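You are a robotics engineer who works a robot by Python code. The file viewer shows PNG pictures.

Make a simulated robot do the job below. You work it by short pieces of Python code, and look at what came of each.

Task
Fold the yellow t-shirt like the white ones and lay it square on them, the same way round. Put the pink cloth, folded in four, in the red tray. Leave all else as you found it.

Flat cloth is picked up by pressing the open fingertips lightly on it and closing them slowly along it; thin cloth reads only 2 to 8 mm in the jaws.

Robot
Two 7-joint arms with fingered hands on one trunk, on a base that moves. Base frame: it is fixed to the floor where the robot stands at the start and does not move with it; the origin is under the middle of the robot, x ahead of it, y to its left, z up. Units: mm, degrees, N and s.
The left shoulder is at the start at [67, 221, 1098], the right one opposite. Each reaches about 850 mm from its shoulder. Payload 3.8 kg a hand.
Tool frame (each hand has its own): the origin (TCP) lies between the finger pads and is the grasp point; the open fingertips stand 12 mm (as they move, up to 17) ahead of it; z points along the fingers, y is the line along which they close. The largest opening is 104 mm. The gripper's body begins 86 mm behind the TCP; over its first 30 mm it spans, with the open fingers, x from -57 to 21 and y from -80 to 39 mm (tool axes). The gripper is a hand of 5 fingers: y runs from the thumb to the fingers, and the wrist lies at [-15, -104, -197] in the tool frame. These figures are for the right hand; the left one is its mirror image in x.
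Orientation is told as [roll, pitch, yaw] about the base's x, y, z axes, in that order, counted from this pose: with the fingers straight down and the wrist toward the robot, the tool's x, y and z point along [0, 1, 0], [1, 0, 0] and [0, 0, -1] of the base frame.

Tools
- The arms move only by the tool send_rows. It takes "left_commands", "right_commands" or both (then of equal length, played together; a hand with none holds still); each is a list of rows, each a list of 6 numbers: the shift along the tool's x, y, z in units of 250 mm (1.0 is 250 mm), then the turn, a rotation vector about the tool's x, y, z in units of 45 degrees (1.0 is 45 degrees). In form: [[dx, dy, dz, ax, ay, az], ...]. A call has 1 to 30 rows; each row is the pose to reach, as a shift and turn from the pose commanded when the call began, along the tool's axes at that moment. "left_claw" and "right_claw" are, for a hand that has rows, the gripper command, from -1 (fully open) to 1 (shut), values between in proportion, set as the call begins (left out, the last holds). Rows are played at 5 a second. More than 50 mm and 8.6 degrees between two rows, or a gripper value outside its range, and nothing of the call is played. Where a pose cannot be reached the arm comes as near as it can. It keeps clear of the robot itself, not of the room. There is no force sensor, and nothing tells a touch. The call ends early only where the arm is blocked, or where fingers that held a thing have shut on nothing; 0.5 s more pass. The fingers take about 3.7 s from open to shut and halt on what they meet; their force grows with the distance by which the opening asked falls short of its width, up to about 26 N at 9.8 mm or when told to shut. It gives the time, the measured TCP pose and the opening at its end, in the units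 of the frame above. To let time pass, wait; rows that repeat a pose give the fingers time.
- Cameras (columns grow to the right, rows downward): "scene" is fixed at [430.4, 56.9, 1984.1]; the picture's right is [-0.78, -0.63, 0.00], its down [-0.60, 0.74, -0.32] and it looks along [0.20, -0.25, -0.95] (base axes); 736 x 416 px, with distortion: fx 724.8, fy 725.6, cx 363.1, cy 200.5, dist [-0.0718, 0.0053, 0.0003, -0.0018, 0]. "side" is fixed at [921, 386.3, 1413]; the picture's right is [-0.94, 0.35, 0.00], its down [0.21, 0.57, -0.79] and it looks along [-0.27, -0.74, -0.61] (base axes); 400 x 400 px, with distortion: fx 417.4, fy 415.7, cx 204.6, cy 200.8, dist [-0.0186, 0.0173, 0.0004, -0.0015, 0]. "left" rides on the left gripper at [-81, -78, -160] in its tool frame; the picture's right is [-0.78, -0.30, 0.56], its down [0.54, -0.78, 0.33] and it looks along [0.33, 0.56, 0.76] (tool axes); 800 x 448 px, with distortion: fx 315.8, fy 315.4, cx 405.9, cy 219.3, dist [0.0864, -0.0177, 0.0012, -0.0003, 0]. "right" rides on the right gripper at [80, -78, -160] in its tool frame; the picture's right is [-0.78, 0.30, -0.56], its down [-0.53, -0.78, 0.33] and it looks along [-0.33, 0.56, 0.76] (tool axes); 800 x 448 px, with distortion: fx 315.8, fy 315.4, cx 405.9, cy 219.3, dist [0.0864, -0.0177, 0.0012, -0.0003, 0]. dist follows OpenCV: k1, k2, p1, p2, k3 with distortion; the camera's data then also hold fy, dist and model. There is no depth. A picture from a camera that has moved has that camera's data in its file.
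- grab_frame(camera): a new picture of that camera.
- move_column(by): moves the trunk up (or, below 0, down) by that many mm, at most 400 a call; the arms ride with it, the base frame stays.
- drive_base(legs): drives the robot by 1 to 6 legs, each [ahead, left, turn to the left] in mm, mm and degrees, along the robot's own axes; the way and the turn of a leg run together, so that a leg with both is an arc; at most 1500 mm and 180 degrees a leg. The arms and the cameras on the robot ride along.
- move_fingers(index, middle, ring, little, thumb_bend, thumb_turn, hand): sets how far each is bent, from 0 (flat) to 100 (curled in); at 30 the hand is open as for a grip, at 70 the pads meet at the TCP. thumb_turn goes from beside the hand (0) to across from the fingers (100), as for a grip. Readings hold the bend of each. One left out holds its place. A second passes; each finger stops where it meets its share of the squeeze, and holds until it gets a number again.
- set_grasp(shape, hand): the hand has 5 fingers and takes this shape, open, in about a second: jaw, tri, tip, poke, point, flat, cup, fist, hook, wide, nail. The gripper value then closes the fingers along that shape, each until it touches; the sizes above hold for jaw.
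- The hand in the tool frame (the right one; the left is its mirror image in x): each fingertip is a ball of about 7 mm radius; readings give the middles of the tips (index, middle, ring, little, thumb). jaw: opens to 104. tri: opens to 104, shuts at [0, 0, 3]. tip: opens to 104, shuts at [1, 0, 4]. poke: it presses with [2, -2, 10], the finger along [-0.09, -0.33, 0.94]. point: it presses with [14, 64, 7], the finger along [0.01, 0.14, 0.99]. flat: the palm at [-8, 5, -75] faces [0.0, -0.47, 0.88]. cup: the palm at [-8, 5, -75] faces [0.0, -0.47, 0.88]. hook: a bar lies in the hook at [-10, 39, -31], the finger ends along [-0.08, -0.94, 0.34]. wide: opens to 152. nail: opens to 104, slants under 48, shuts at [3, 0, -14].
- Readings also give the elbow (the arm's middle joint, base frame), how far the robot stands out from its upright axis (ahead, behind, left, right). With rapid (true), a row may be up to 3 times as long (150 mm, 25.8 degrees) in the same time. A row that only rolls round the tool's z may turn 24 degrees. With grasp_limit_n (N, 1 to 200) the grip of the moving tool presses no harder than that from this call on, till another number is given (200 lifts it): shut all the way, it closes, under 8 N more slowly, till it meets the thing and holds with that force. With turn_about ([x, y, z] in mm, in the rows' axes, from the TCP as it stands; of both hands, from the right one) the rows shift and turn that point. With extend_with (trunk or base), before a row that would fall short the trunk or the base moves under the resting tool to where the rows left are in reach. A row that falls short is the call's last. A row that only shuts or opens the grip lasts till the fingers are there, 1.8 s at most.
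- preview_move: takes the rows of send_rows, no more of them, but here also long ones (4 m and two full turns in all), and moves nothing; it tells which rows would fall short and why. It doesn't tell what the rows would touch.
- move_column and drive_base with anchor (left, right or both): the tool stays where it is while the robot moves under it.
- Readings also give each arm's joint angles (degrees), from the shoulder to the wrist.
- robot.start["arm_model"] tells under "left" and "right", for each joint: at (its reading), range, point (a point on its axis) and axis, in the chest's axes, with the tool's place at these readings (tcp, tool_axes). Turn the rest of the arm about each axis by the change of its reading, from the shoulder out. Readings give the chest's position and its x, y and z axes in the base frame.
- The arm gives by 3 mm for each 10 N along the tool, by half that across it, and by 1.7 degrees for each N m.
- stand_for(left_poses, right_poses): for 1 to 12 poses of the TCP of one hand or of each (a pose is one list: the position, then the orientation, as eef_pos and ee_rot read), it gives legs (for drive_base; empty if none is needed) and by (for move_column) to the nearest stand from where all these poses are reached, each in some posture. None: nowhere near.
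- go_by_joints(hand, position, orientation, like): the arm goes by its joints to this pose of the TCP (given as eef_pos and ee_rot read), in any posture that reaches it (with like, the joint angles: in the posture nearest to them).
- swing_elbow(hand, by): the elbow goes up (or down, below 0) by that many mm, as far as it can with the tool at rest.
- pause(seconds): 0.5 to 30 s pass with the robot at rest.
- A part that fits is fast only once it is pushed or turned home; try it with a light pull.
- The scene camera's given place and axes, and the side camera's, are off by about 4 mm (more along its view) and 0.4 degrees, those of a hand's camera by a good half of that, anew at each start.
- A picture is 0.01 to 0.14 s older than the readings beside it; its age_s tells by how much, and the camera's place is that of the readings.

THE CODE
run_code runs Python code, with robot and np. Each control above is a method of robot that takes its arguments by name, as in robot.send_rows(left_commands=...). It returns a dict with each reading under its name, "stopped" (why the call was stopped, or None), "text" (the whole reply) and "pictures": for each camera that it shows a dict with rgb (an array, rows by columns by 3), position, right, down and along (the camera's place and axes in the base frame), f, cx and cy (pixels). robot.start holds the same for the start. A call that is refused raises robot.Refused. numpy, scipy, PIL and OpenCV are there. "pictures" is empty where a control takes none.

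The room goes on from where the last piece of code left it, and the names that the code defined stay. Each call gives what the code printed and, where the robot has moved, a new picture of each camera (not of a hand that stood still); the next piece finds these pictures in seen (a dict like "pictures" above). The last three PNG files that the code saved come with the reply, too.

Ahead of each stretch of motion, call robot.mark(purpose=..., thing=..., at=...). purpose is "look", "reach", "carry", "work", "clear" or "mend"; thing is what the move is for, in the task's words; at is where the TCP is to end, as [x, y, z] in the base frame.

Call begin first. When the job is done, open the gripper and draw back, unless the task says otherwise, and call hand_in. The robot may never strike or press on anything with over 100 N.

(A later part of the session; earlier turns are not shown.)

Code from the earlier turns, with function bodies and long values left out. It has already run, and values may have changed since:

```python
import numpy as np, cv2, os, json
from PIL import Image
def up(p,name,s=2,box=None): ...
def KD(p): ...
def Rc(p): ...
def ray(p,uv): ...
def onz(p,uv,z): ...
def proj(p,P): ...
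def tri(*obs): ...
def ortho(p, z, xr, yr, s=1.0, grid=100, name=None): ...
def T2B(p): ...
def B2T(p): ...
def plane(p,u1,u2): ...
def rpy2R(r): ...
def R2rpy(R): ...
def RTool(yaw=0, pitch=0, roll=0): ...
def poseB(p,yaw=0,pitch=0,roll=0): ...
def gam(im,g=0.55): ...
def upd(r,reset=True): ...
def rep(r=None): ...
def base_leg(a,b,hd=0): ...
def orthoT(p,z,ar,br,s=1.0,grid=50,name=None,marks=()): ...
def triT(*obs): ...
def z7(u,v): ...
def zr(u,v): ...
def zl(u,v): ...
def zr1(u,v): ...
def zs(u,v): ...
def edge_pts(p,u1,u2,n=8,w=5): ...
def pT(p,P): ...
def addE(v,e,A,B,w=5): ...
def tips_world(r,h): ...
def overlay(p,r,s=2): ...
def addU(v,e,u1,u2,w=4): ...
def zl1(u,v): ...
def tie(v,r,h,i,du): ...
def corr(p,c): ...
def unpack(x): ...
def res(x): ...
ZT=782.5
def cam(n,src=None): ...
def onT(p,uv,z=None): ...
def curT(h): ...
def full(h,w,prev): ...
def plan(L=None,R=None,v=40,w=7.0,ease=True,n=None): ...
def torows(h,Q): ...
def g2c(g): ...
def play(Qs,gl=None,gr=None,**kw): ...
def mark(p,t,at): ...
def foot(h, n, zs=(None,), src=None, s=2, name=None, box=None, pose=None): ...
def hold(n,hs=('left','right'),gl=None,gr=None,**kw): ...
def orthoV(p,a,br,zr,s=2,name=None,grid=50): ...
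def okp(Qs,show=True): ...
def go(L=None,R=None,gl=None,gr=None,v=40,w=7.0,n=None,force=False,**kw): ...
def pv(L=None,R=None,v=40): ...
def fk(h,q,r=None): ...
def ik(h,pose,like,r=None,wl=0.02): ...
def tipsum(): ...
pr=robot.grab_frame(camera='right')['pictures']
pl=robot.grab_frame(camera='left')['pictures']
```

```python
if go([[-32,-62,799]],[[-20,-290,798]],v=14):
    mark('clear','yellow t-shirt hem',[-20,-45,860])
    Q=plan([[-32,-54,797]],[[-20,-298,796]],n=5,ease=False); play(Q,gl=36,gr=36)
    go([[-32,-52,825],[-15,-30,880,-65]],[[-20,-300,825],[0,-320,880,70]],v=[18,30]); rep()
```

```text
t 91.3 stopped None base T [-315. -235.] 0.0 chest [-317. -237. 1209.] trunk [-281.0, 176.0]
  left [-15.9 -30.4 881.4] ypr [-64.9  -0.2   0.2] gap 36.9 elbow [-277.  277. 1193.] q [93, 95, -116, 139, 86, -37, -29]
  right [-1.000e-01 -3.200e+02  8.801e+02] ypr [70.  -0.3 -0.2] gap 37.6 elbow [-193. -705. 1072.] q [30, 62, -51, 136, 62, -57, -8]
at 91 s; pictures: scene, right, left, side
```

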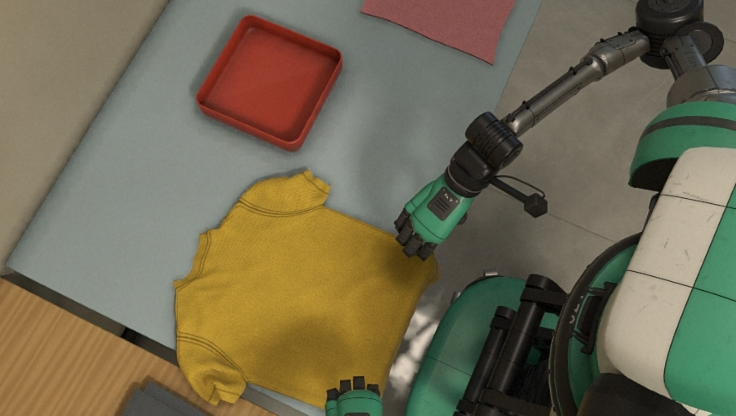

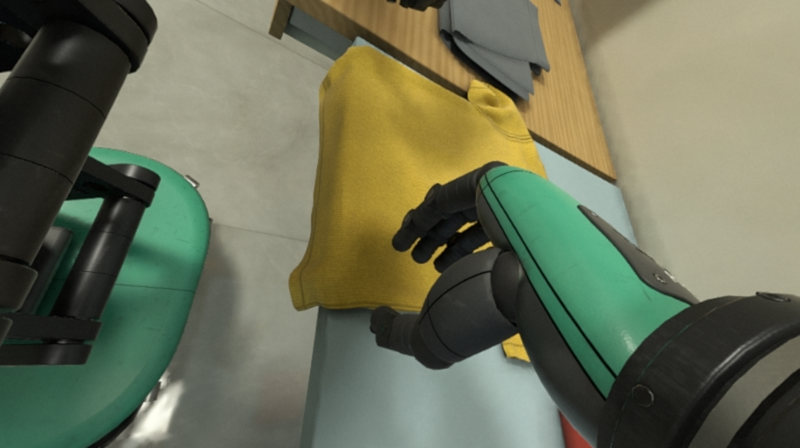

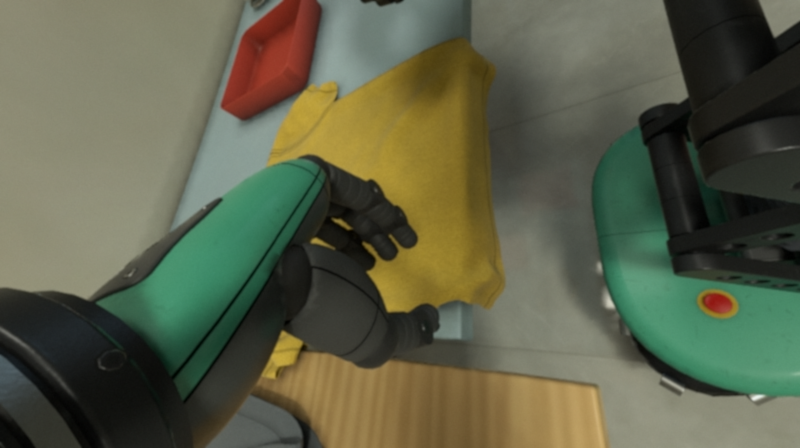

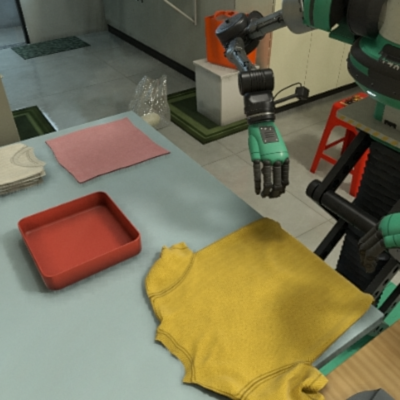

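```python
P9=dict(seen)
orthoT(cam('scene'),ZT+6,(-60,440),(-420,120),2.2,name='a.png')
up(gam(seen['side']['rgb'],0.85),'b.png',6,(130,220,350,400))
a=cv2.resize(gam(seen['right']['rgb'],.8)[60:170,440:560],None,fx=6,fy=6,interpolation=cv2.INTER_CUBIC);b=cv2.resize(gam(seen['left']['rgb'],.8)[65:175,250:370],None,fx=6,fy=6,interpolation=cv2.INTER_CUBIC)
Image.fromarray(np.hstack([a,b])).save('c.png')
```

```text
at 91 s; pictures: a.png, b.png, c.png
```

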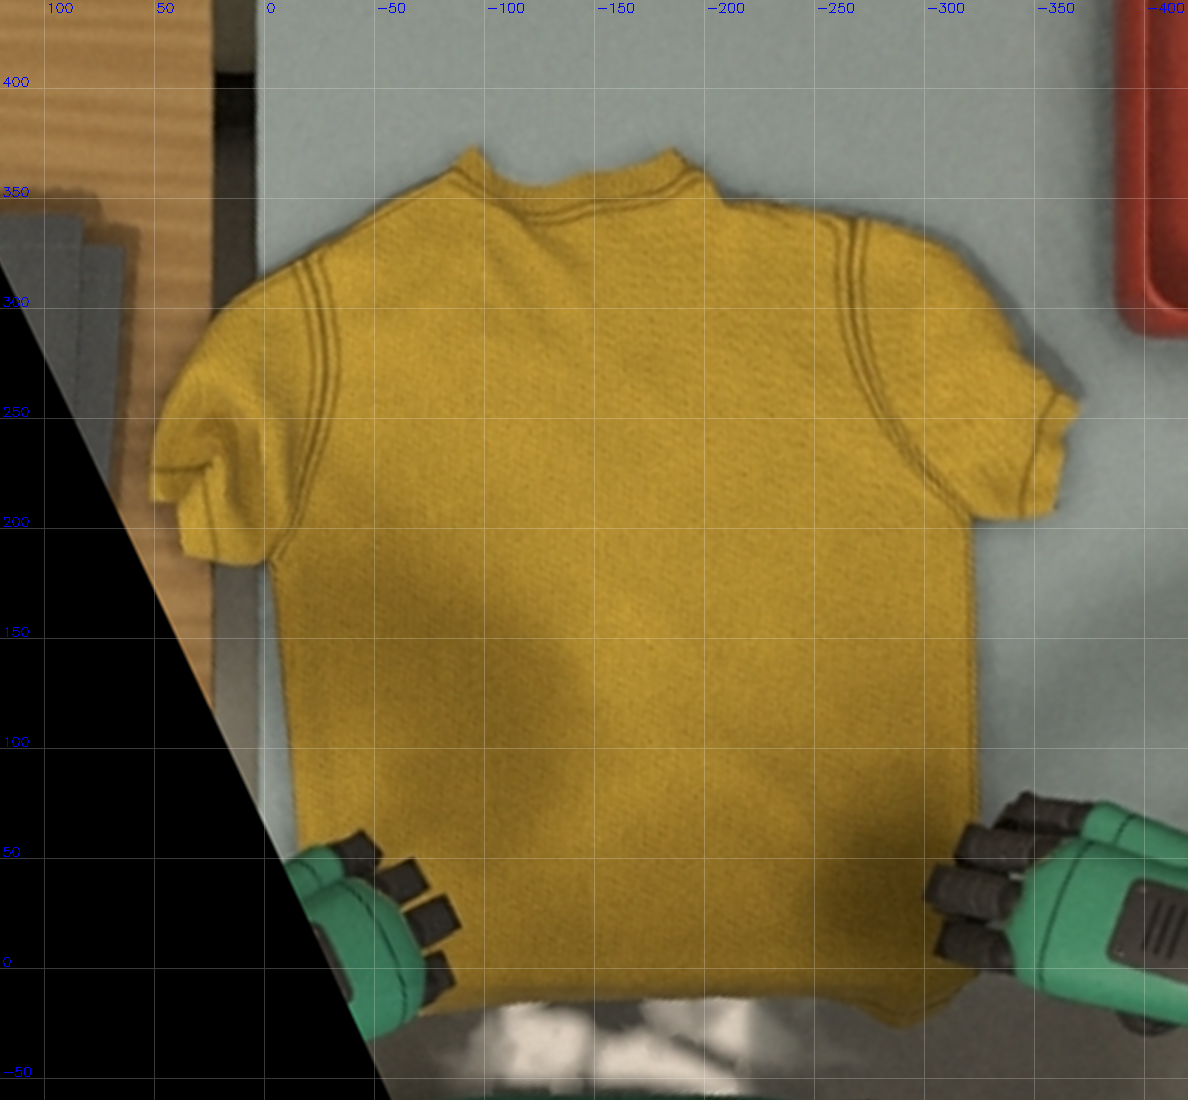

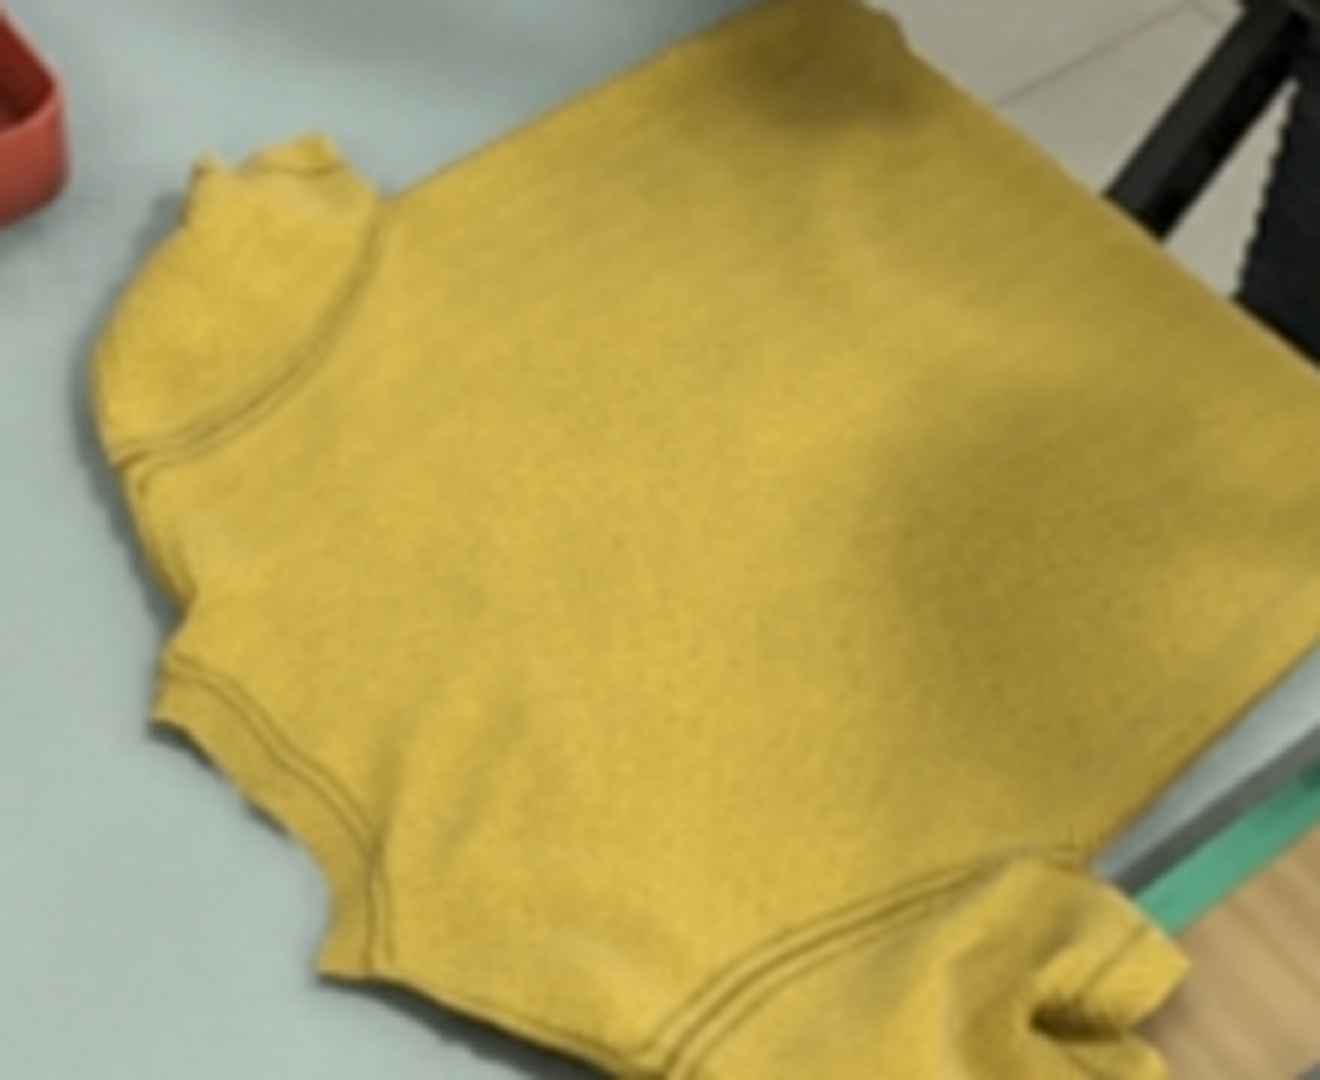

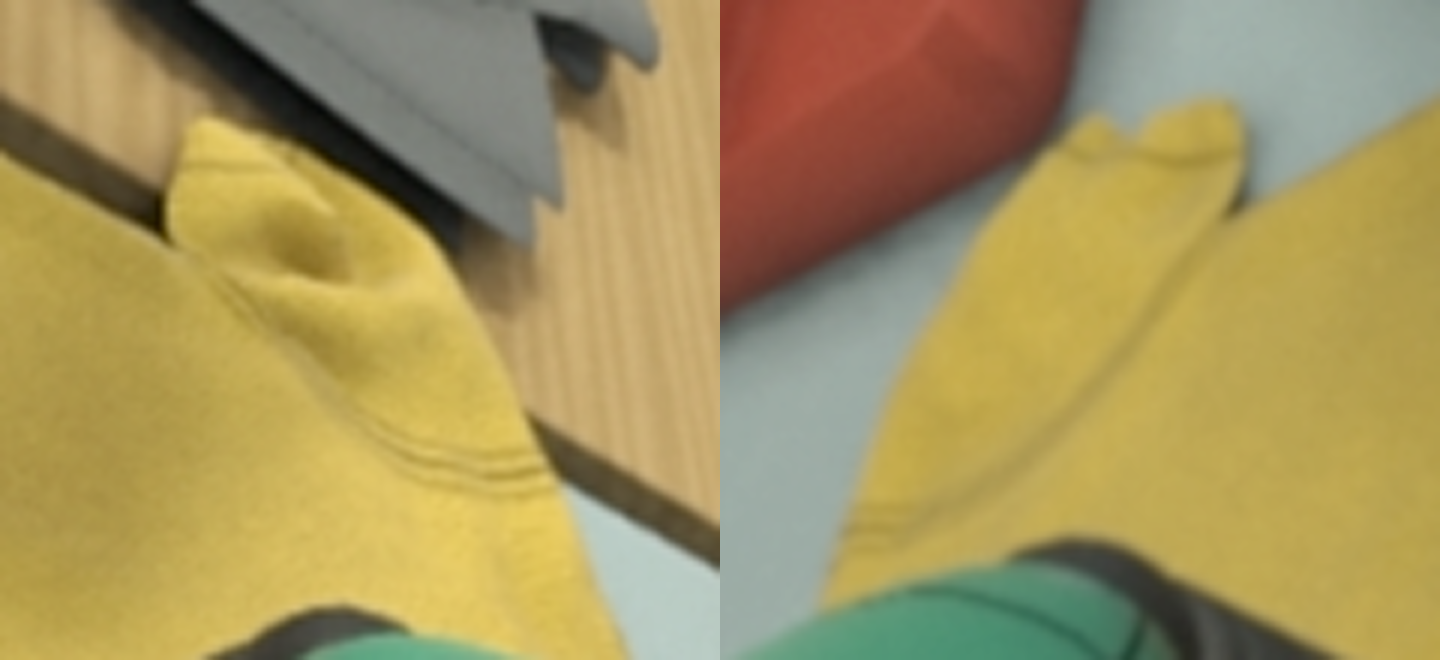

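```python
print('desk leg on floor',onT(cam('right'),(275,38),0),onT(cam('right'),(275,38),300))
mark('reach','yellow t-shirt shoulders',[325,-58,793])
go([[130,-45,900,-62]],[[130,-280,900,68]],gl=32,gr=32,v=45)
r=robot.move_column(by=-60,anchor='both'); upd(r); rep()
L=[[300,-56,860,-60],[325,-58,825,-60,0,0]];R=[[300,-240,860,68],[326,-240,825,70,0,-3]]
L2=[[325,-58,793],[318,-68,793],[325,-68,802],[403,-66,802,-55,0,20]];R2=[[326,-240,793],[330,-229,793],[337,-229,802],[415,-229,802,65,0,-22]]
pv(L+L2,R+R2)
```

```text
desk leg on floor [-37. 842.   0.] [-56. 494. 300.]
t 94.3 stopped None base T [-315. -235.] 0.0 chest [-299. -237. 1148.] trunk [-221.0, 236.0]
  left [129.5 -44.9 901.2] ypr [-62.2   0.1   0.1] gap 32.7 elbow [-158.  260. 1147.] q [106, 76, -106, 120, 102, -47, -24]
  right [ 129.9 -280.   900.7] ypr [68.  -0.1  0. ] gap 32.7 elbow [ -78. -636.  995.] q [54, 42, -49, 117, 70, -74, -9]
preview ok
at 94 s; pictures: scene, right, left, side
```

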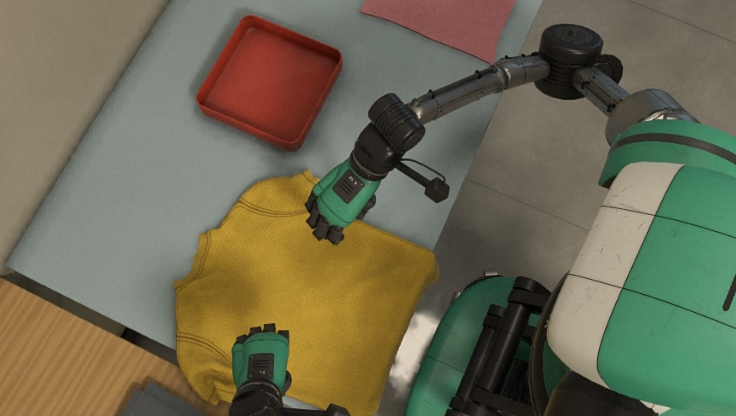

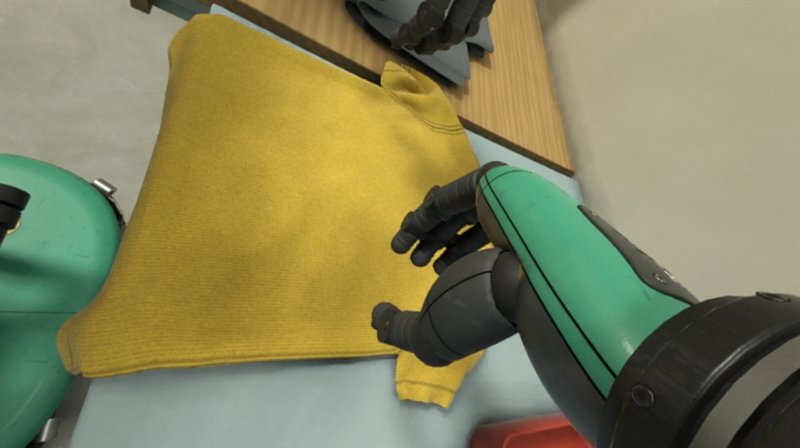

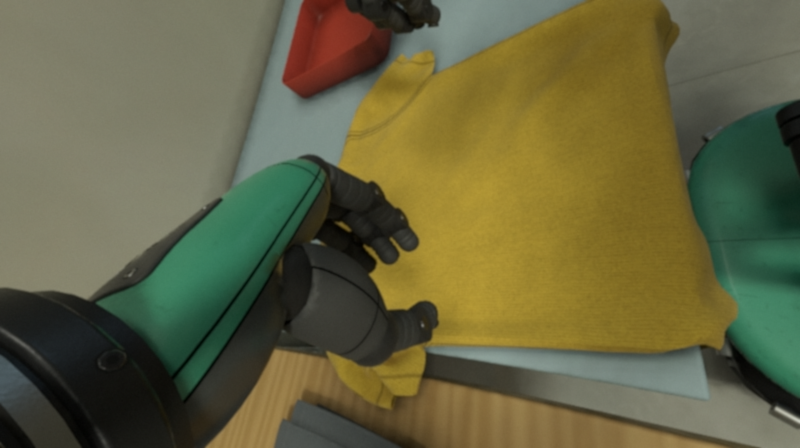

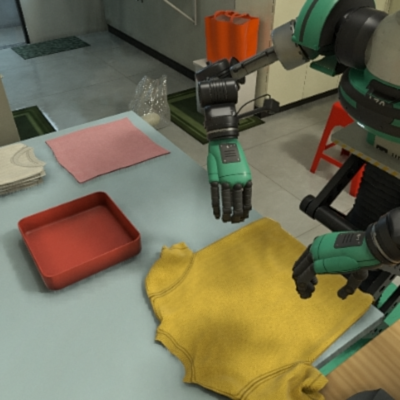

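```python
def pinch(L=None,R=None,n=6,extra=2):
    Q=plan(L,R,n=n,ease=False); Q={h:np.vstack([q,np.tile(q[-1],(extra,1))]) for h,q in Q.items()}
    return play(Q,gl=0 if L else None,gr=0 if R else None)
if go(L+[[325,-58,803],[325,-58,793]],R+[[326,-240,803],[326,-240,792]],v=[45,30,20,10]):
    tipsum(); pinch([[330,-67,793]],[[329,-231,792]]); tipsum()
    mark('work','yellow t-shirt',[412,-66,802])
    go([[336,-67,802],[370,-66,803,-58,0,10]],[[335,-231,801],[369,-230,802,68,0,-12]],v=[8,16]); rep(); tipsum()
```

```text
left idx-thumb 46.5 mid-thumb 48.2 dz 2.0 [58.0, 58.0, 58.0, 58.0, 56.0, 100.0]
   right idx-thumb 47.5 mid-thumb 48.9 dz 1.2 [58.0, 58.0, 58.0, 58.0, 57.0, 100.0]
   left idx-thumb 15.8 mid-thumb 17.1 dz 2.4 [70.0, 71.0, 72.0, 72.0, 70.0, 100.0]
   right idx-thumb 13.3 mid-thumb 16.2 dz 1.0 [70.0, 71.0, 72.0, 72.0, 69.0, 100.0]
t 100.6 stopped None base T [-315. -235.] 0.0 chest [-299. -237. 1148.] trunk [-221.0, 236.0]
  left [370.3 -66.1 803. ] ypr [-57.9  -0.2   9.9] gap 0.0 elbow [-1.000e+00  1.150e+02  1.093e+03] q [88, 32, -99, 56, 112, -39, -49]
  right [ 369.2 -229.6  802.2] ypr [ 68.2   0.  -11.9] gap 0.0 elbow [   9. -456. 1023.] q [71, 4, -54, 42, 66, -54, -49]
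   left idx-thumb 16.3 mid-thumb 17.5 dz -0.0 [69.0, 71.0, 72.0, 72.0, 70.0, 100.0]
   right idx-thumb 13.3 mid-thumb 16.2 dz 0.2 [70.0, 71.0, 72.0, 72.0, 70.0, 100.0]
at 101 s; pictures: scene, right, left, side
```

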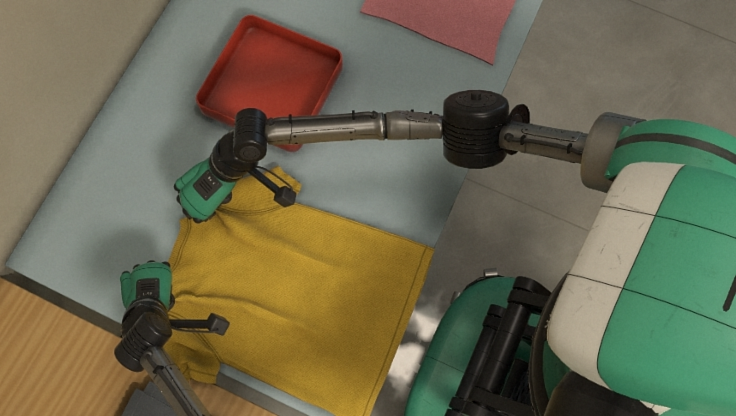

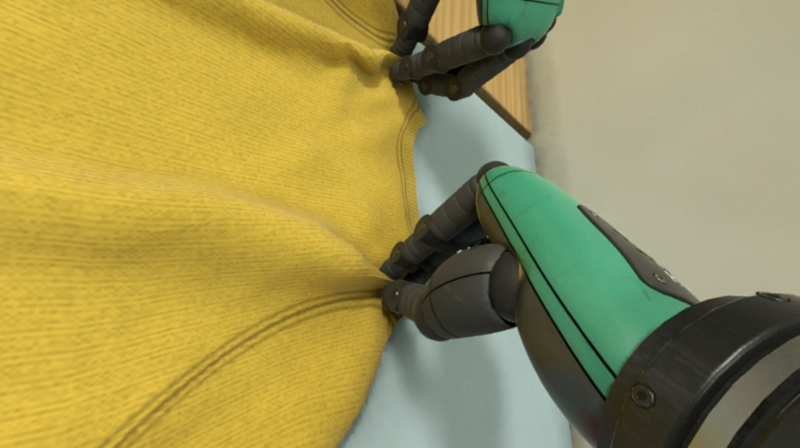

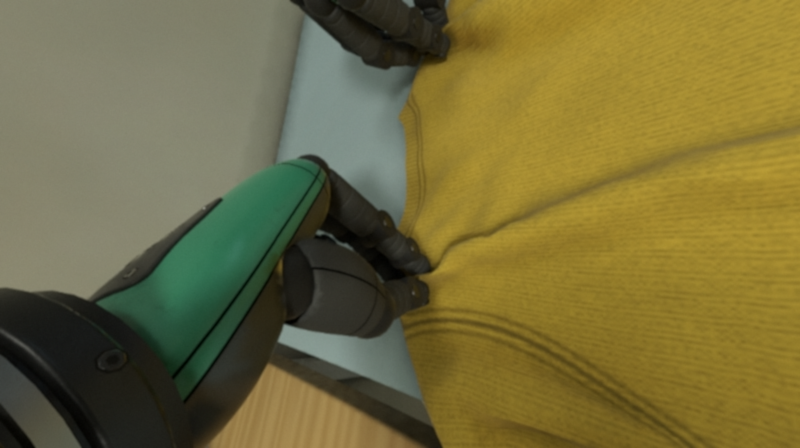

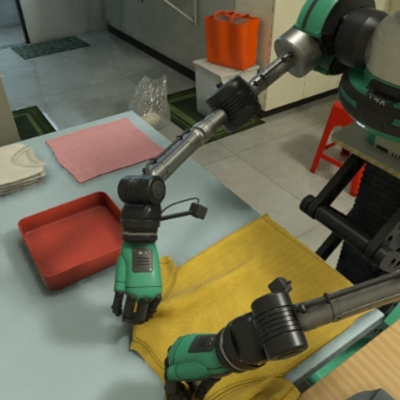

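```python
if go([[408,-65,801,-58,0,20],[413,-65,794]],[[406,-229,800,68,0,-24],[411,-229,793]],v=[16,8]):
    tipsum(); mark('clear','yellow t-shirt',[330,30,900])
    Q=plan([[408,-54,794]],[[407,-241,793]],n=5,ease=False); Q={h:np.vstack([q,np.tile(q[-1],(2,1))]) for h,q in Q.items()}
    play(Q,gl=34,gr=34); tipsum()
    go([[405,-54,830],[330,20,910,-30,0,0]],[[402,-241,830],[250,-300,930,40,0,0]],v=[18,40]); rep()
```

```text
left idx-thumb 15.1 mid-thumb 17.5 dz 2.7 [69.0, 71.0, 72.0, 72.0, 70.0, 100.0]
   right idx-thumb 14.3 mid-thumb 16.2 dz 1.5 [70.0, 71.0, 72.0, 72.0, 70.0, 100.0]
   left idx-thumb 40.0 mid-thumb 40.0 dz 1.6 [58.0, 59.0, 58.0, 58.0, 60.0, 100.0]
   right idx-thumb 43.3 mid-thumb 45.7 dz 1.1 [59.0, 58.0, 57.0, 57.0, 58.0, 100.0]
t 107.3 stopped None base T [-315. -235.] 0.0 chest [-298. -237. 1149.] trunk [-221.0, 236.0]
  left [330.1  19.8 908.8] ypr [-30.   -0.2  -0.2] gap 35.3 elbow [ -58.  196. 1169.] q [109, 52, -111, 79, 104, -41, -7]
  right [ 250.2 -300.2  929.8] ypr [40.  -0.1  0. ] gap 34.2 elbow [ -38. -599. 1012.] q [63, 33, -48, 100, 56, -76, 10]
at 107 s; pictures: scene, right, left, side
```

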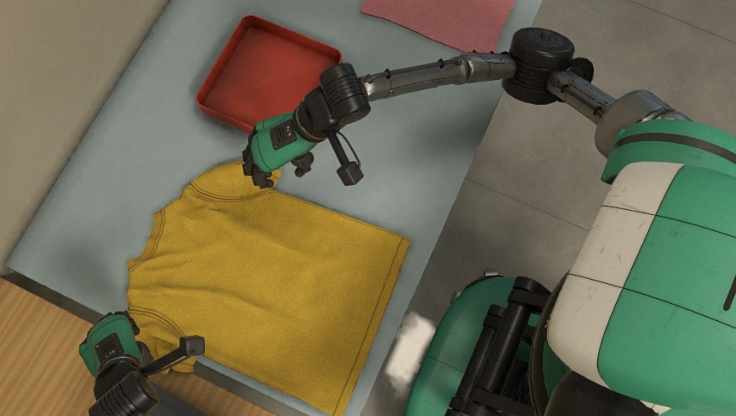

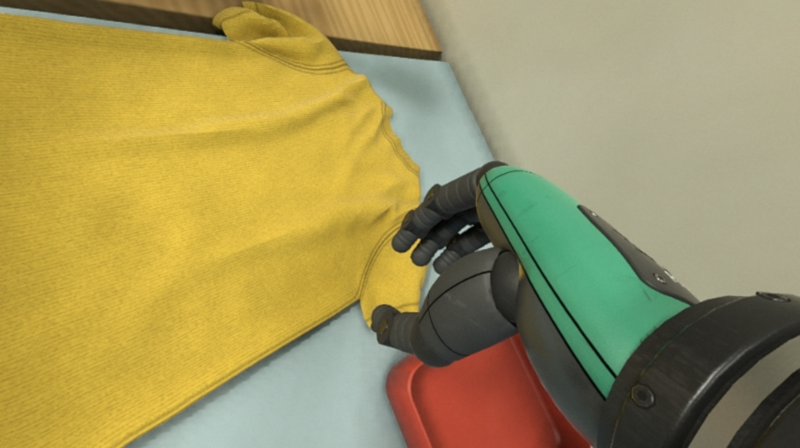

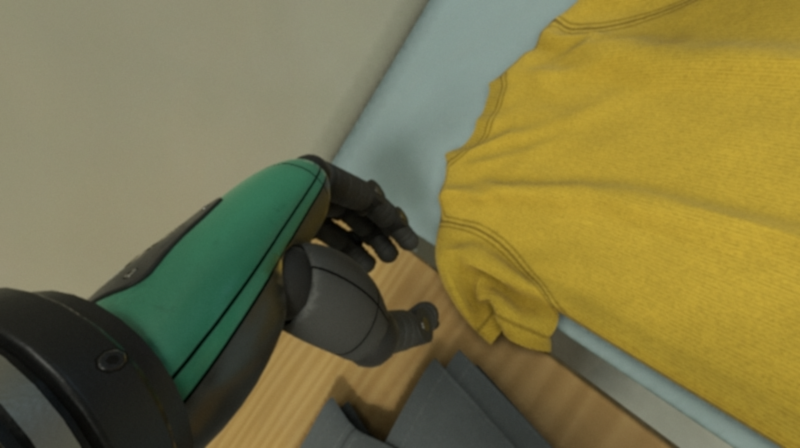

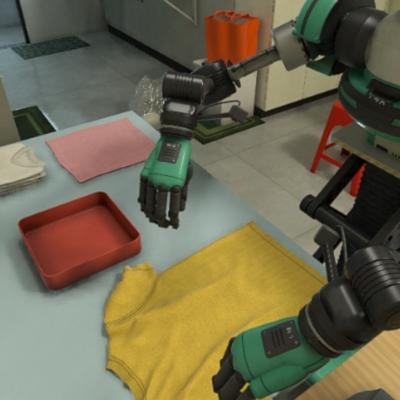

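```python
P10=dict(seen)
orthoT(cam('scene'),ZT+4,(-10,500),(-420,120),2.2,name='a.png')
orthoT(cam('left'),ZT+8,(230,480),(-200,100),4,name='b.png')
orthoT(cam('right'),ZT+8,(230,480),(-400,-100),4,name='c.png')
```

```text
at 107 s; pictures: a.png, b.png, c.png
```

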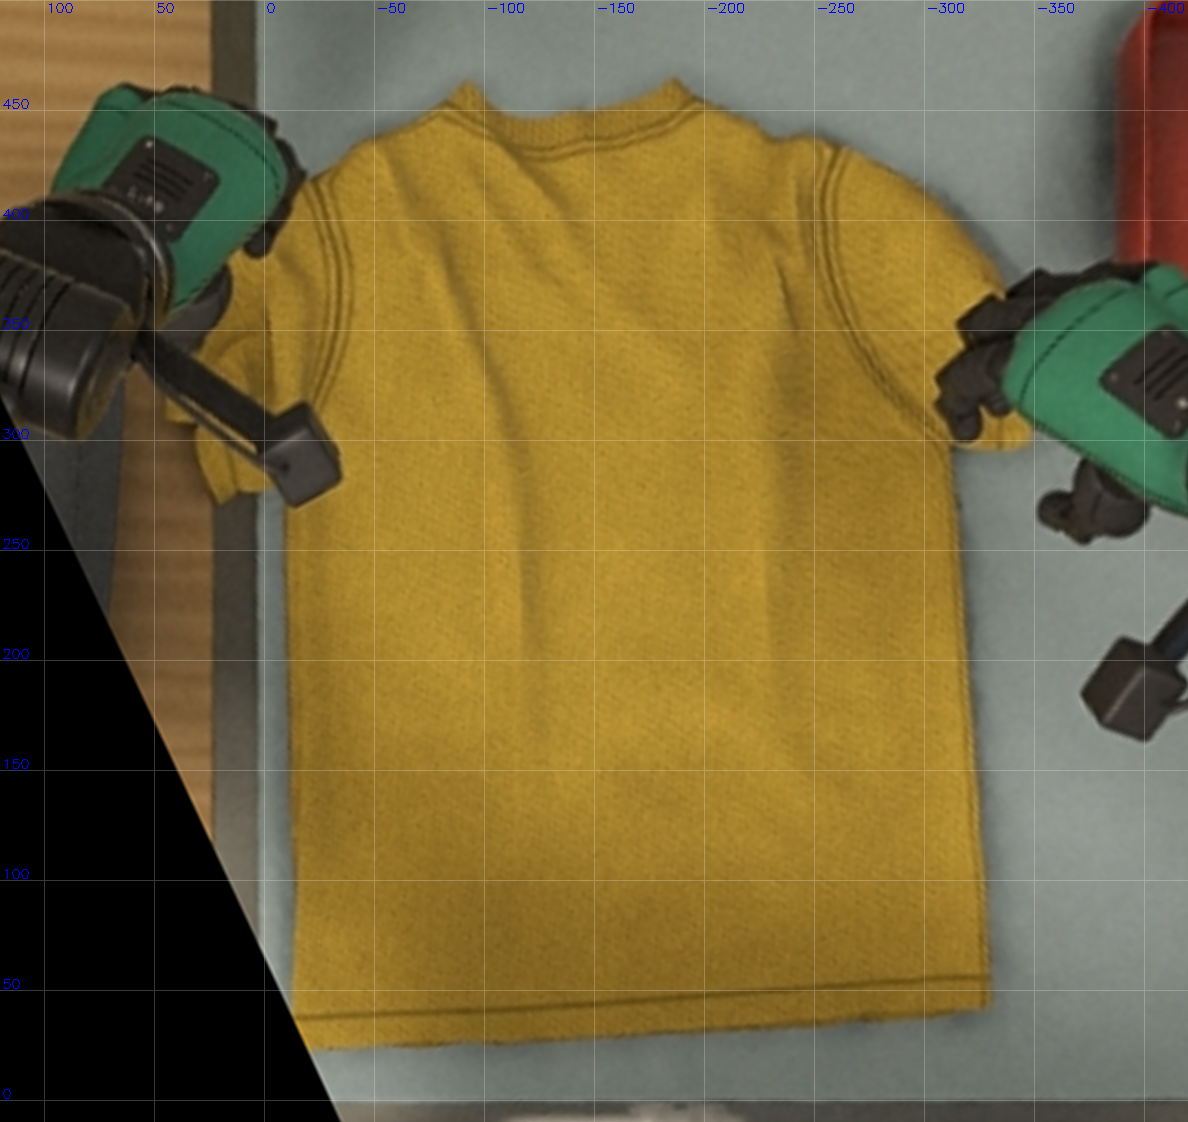

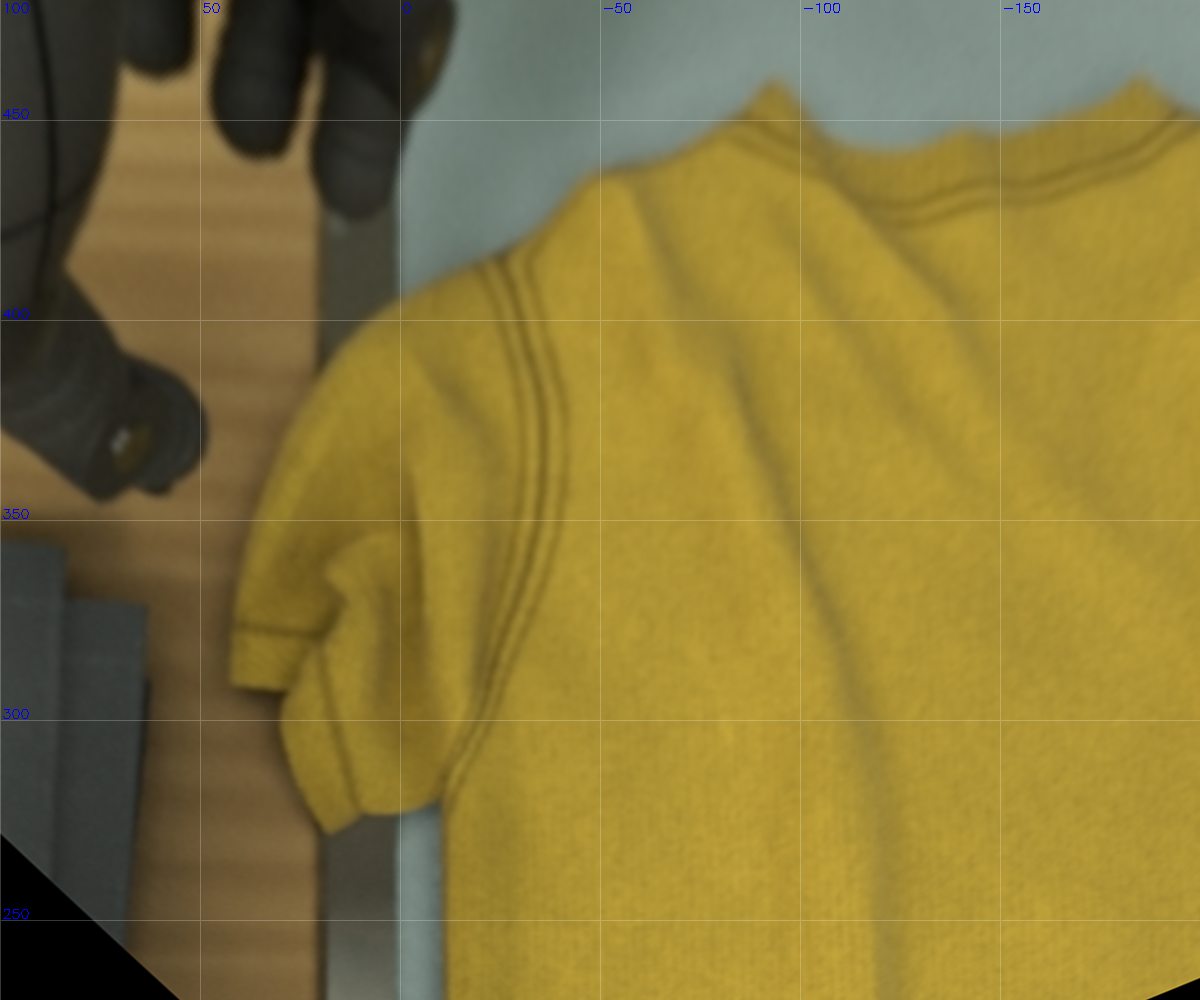

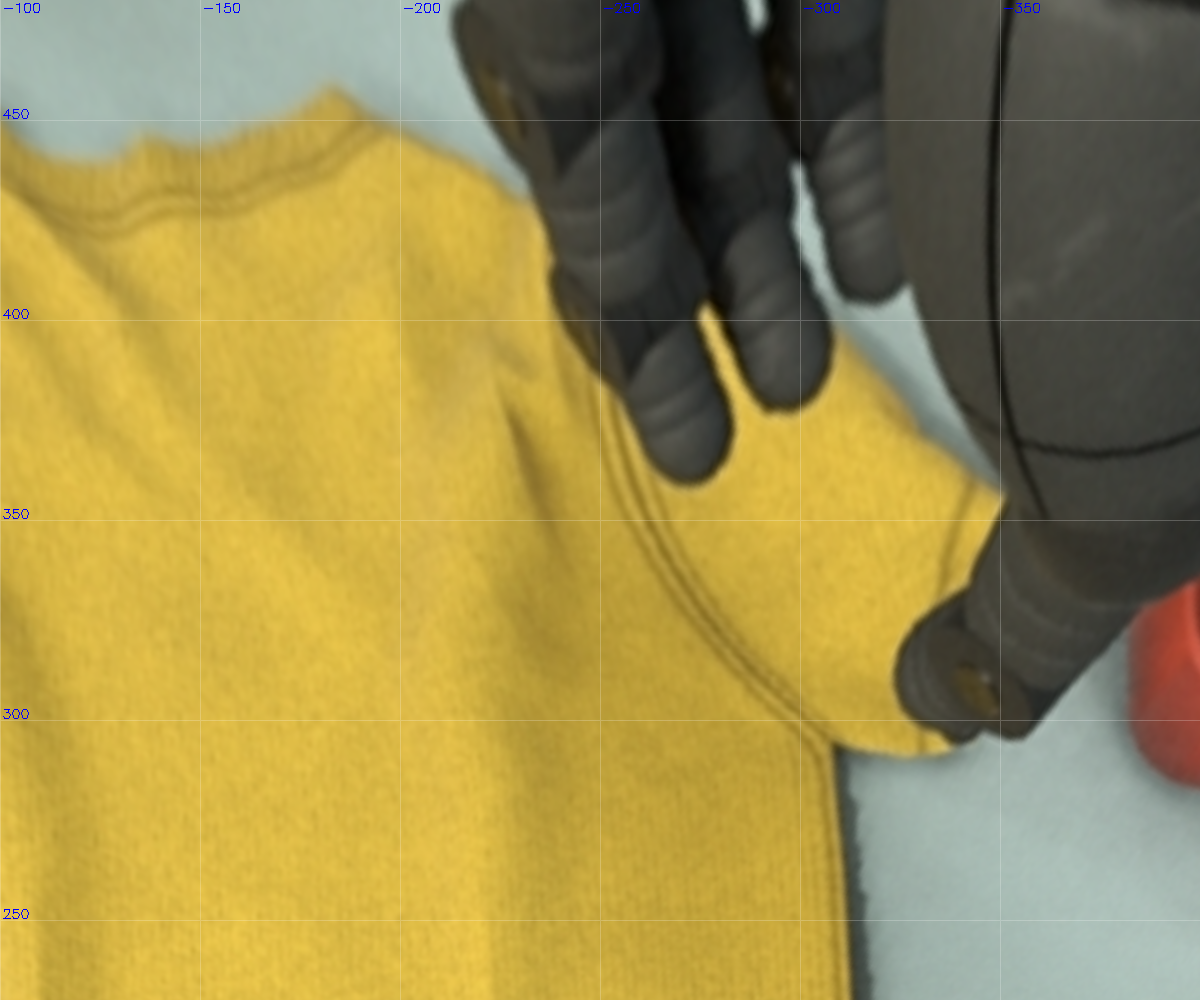

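```python
L=[[335,32,865,-70,0,12],[338,31,835,-90,0,17]];R=[[110,-130,900,75,0,0],[50,-27,825,92,0,0]]
L2=[[338,31,795],[345,33,830,-88,0,17],[360,-10,878,-70,0,12],[368,-80,880,-50,0,5],[372,-135,835,-38,8,0],[374,-155,808,-35,10,0]]
R2=[[50,-27,793],[51,-45,815],[52,-66,833,92,-8],[53,-88,833,92,-15],[53,-106,820,92,-22],[54,-118,806,92,-25]]
if pv(L+L2,R+R2):
    mark('reach','yellow t-shirt left side',[338,31,795])
    go(L,R,gl=17,gr=28,v=[45,35]); rep()
    pr=robot.grab_frame(camera='right')['pictures']; pl=robot.grab_frame(camera='left')['pictures']
    a=foot('left','left',(796,),src=pl,s=3,box=(330,160,600,400)); b=foot('right','right',(795,),src=pr,s=3,box=(230,160,500,400))
    Image.fromarray(np.hstack([a,b])).save('a.png')
```

```text
preview ok
t 110.7 stopped None base T [-315. -235.] 0.0 chest [-298. -237. 1147.] trunk [-221.0, 236.0]
  left [338.1  31.1 833.9] ypr [-89.9   0.1  16.8] gap 16.7 elbow [ -27.  157. 1095.] q [87, 42, -91, 51, 128, -62, -100]
  right [ 50.2 -27.2 825.8] ypr [92.  -0.1 -0.1] gap 30.0 elbow [ -27. -442.  964.] q [59, 2, -71, 91, 59, -68, -16]
at 111 s; pictures: scene, right, left, side, a.png
```

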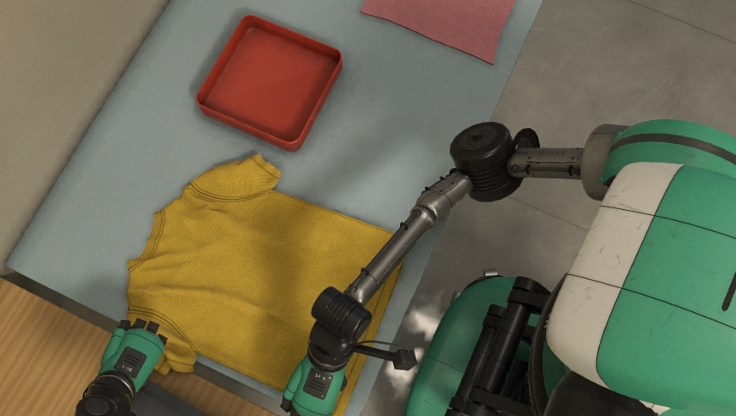

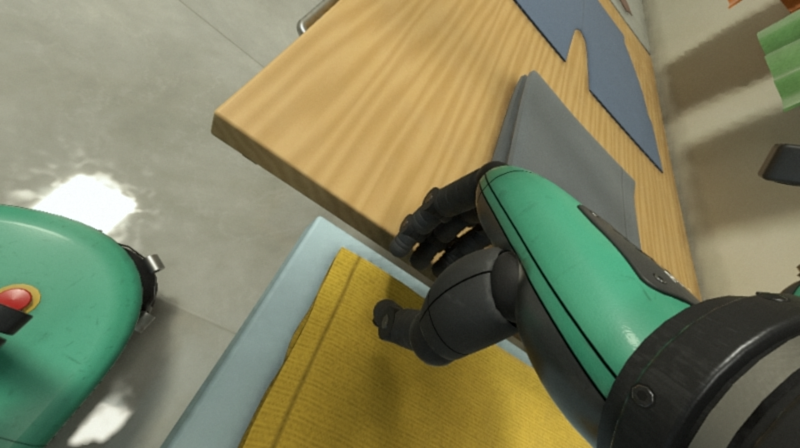

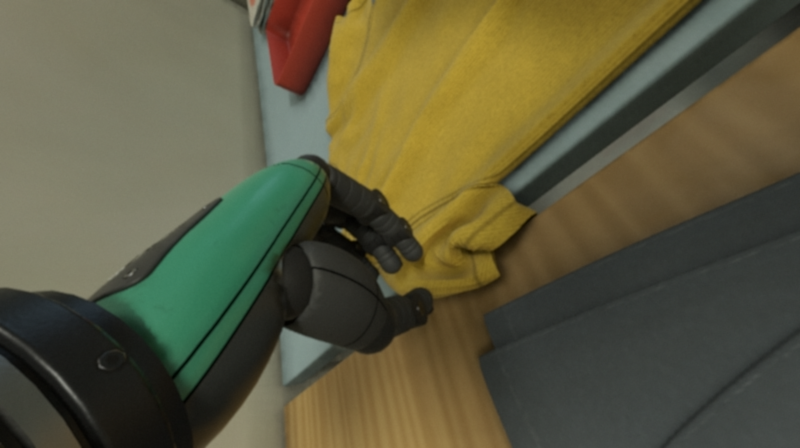

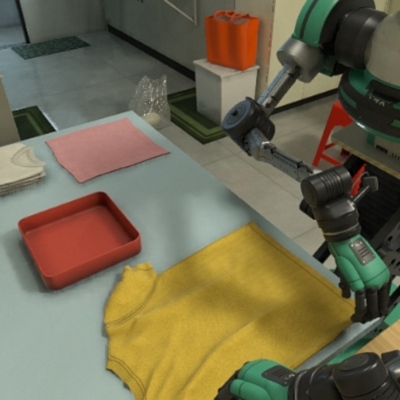

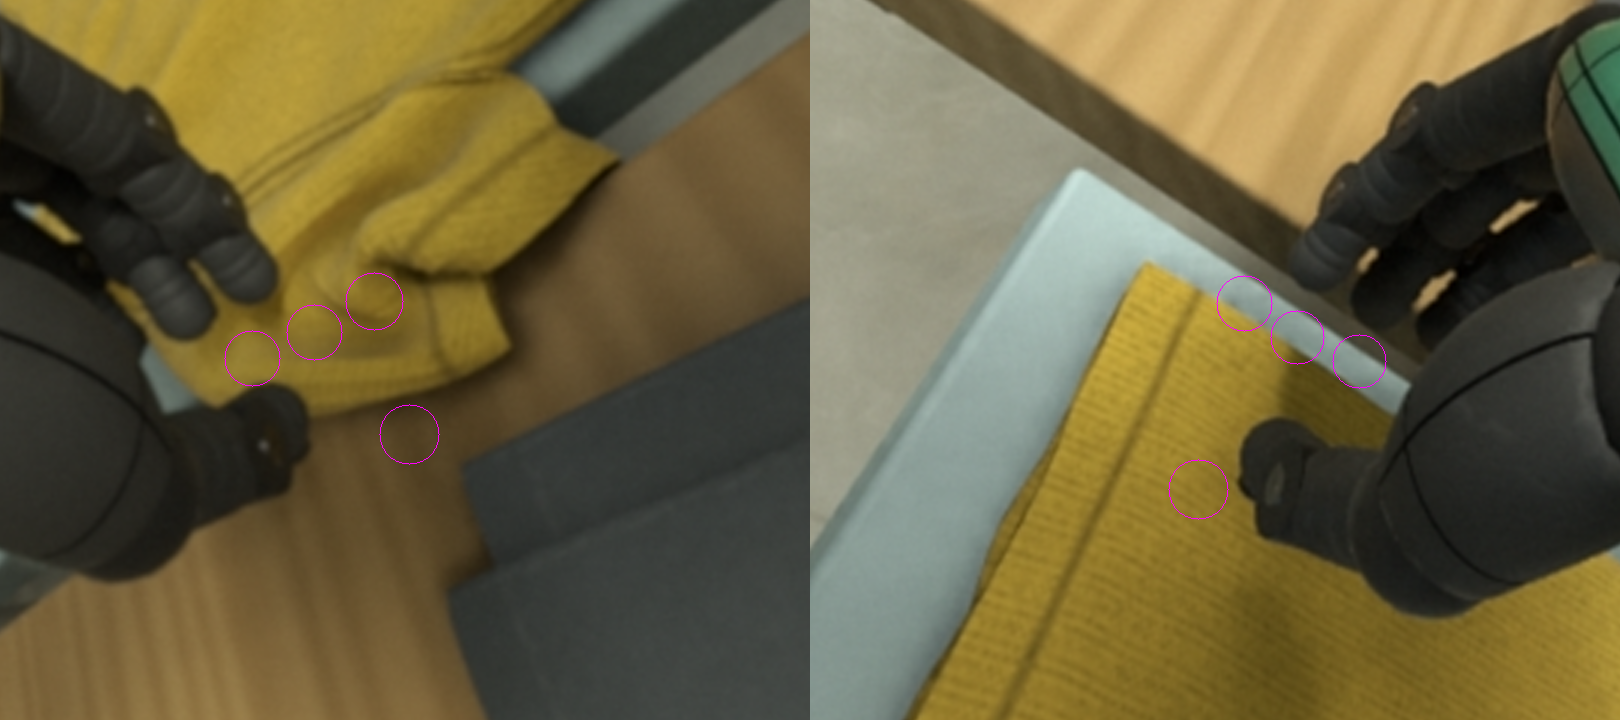

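```python
if go([[337,30,806],[337,30,795]],[[49,-31,803],[49,-31,791]],v=[20,10]):
    tipsum(); pinch([[337,28,794.5]],[[48.5,-42,791]]); tipsum()
    mark('work','yellow t-shirt left side',[374,-155,808])
    go([[340,28,812],[352,18,850,-80,0,15]],[[49,-45,803],[51,-57,824,92,-5]],v=[10,18]); rep(); tipsum()
```

```text
left idx-thumb 31.3 mid-thumb 33.8 dz -0.1 [63.0, 63.0, 64.0, 63.0, 63.0, 100.0]
   right idx-thumb 38.4 mid-thumb 40.2 dz 2.1 [62.0, 61.0, 63.0, 63.0, 59.0, 100.0]
   left idx-thumb 14.1 mid-thumb 11.1 dz 1.5 [66.0, 72.0, 72.0, 72.0, 70.0, 100.0]
   right idx-thumb 15.1 mid-thumb 14.3 dz 2.1 [65.0, 70.0, 71.0, 71.0, 69.0, 100.0]
t 115.9 stopped None base T [-315. -235.] 0.0 chest [-298. -237. 1147.] trunk [-221.0, 236.0]
  left [351.5  18.2 849.3] ypr [-80.   -0.1  14.9] gap 0.0 elbow [ -24.  155. 1105.] q [90, 42, -93, 54, 125, -56, -86]
  right [ 51.6 -57.7 824.2] ypr [91.9 -5.   0.1] gap 1.9 elbow [ -36. -485.  953.] q [56, 10, -70, 98, 62, -64, -18]
   left idx-thumb 14.1 mid-thumb 11.1 dz -0.7 [67.0, 72.0, 72.0, 72.0, 70.0, 100.0]
   right idx-thumb 13.0 mid-thumb 14.6 dz 0.2 [65.0, 71.0, 71.0, 71.0, 71.0, 100.0]
at 116 s; pictures: scene, right, left, side
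```

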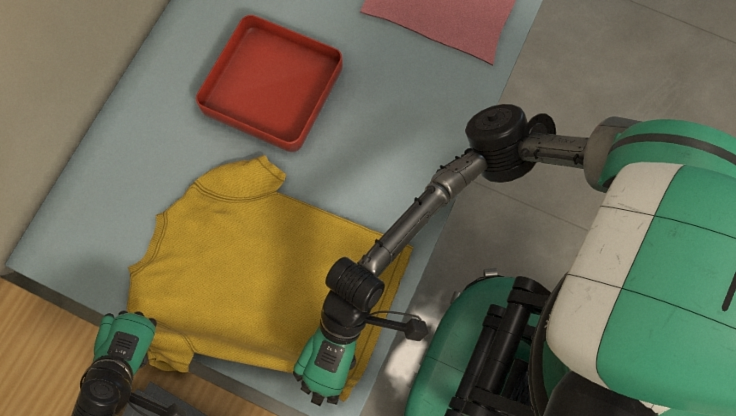

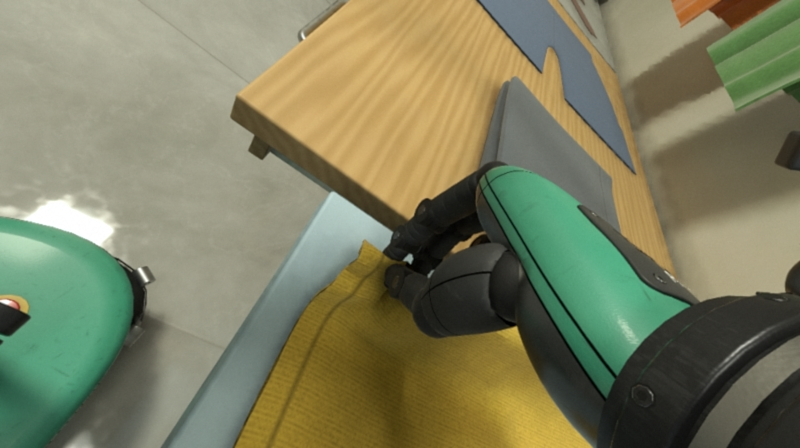

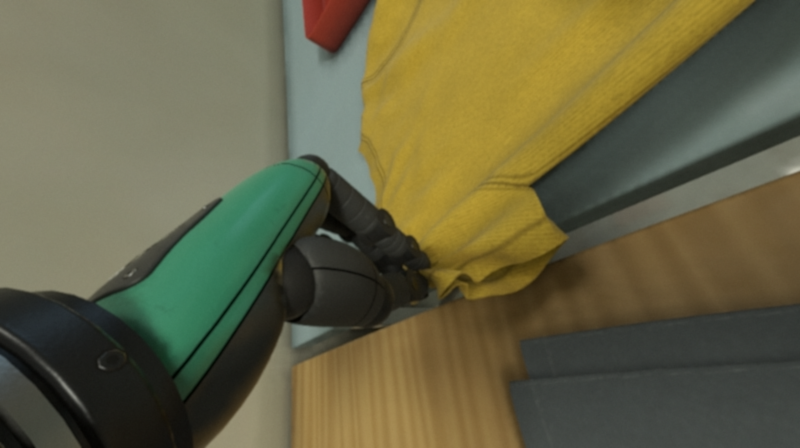

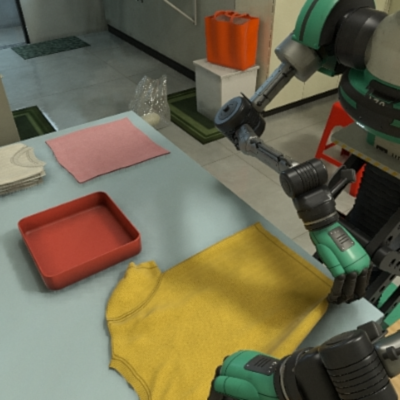

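```python
up(gam(seen['right']['rgb'],0.75),'a.png',6,(270,190,480,380))
up(gam(seen['left']['rgb'],0.75),'b.png',5,(350,130,600,340))
up(gam(seen['side']['rgb'],0.8),'c.png',8,(270,240,400,370))
```

```text
at 116 s; pictures: a.png, b.png, c.png
```

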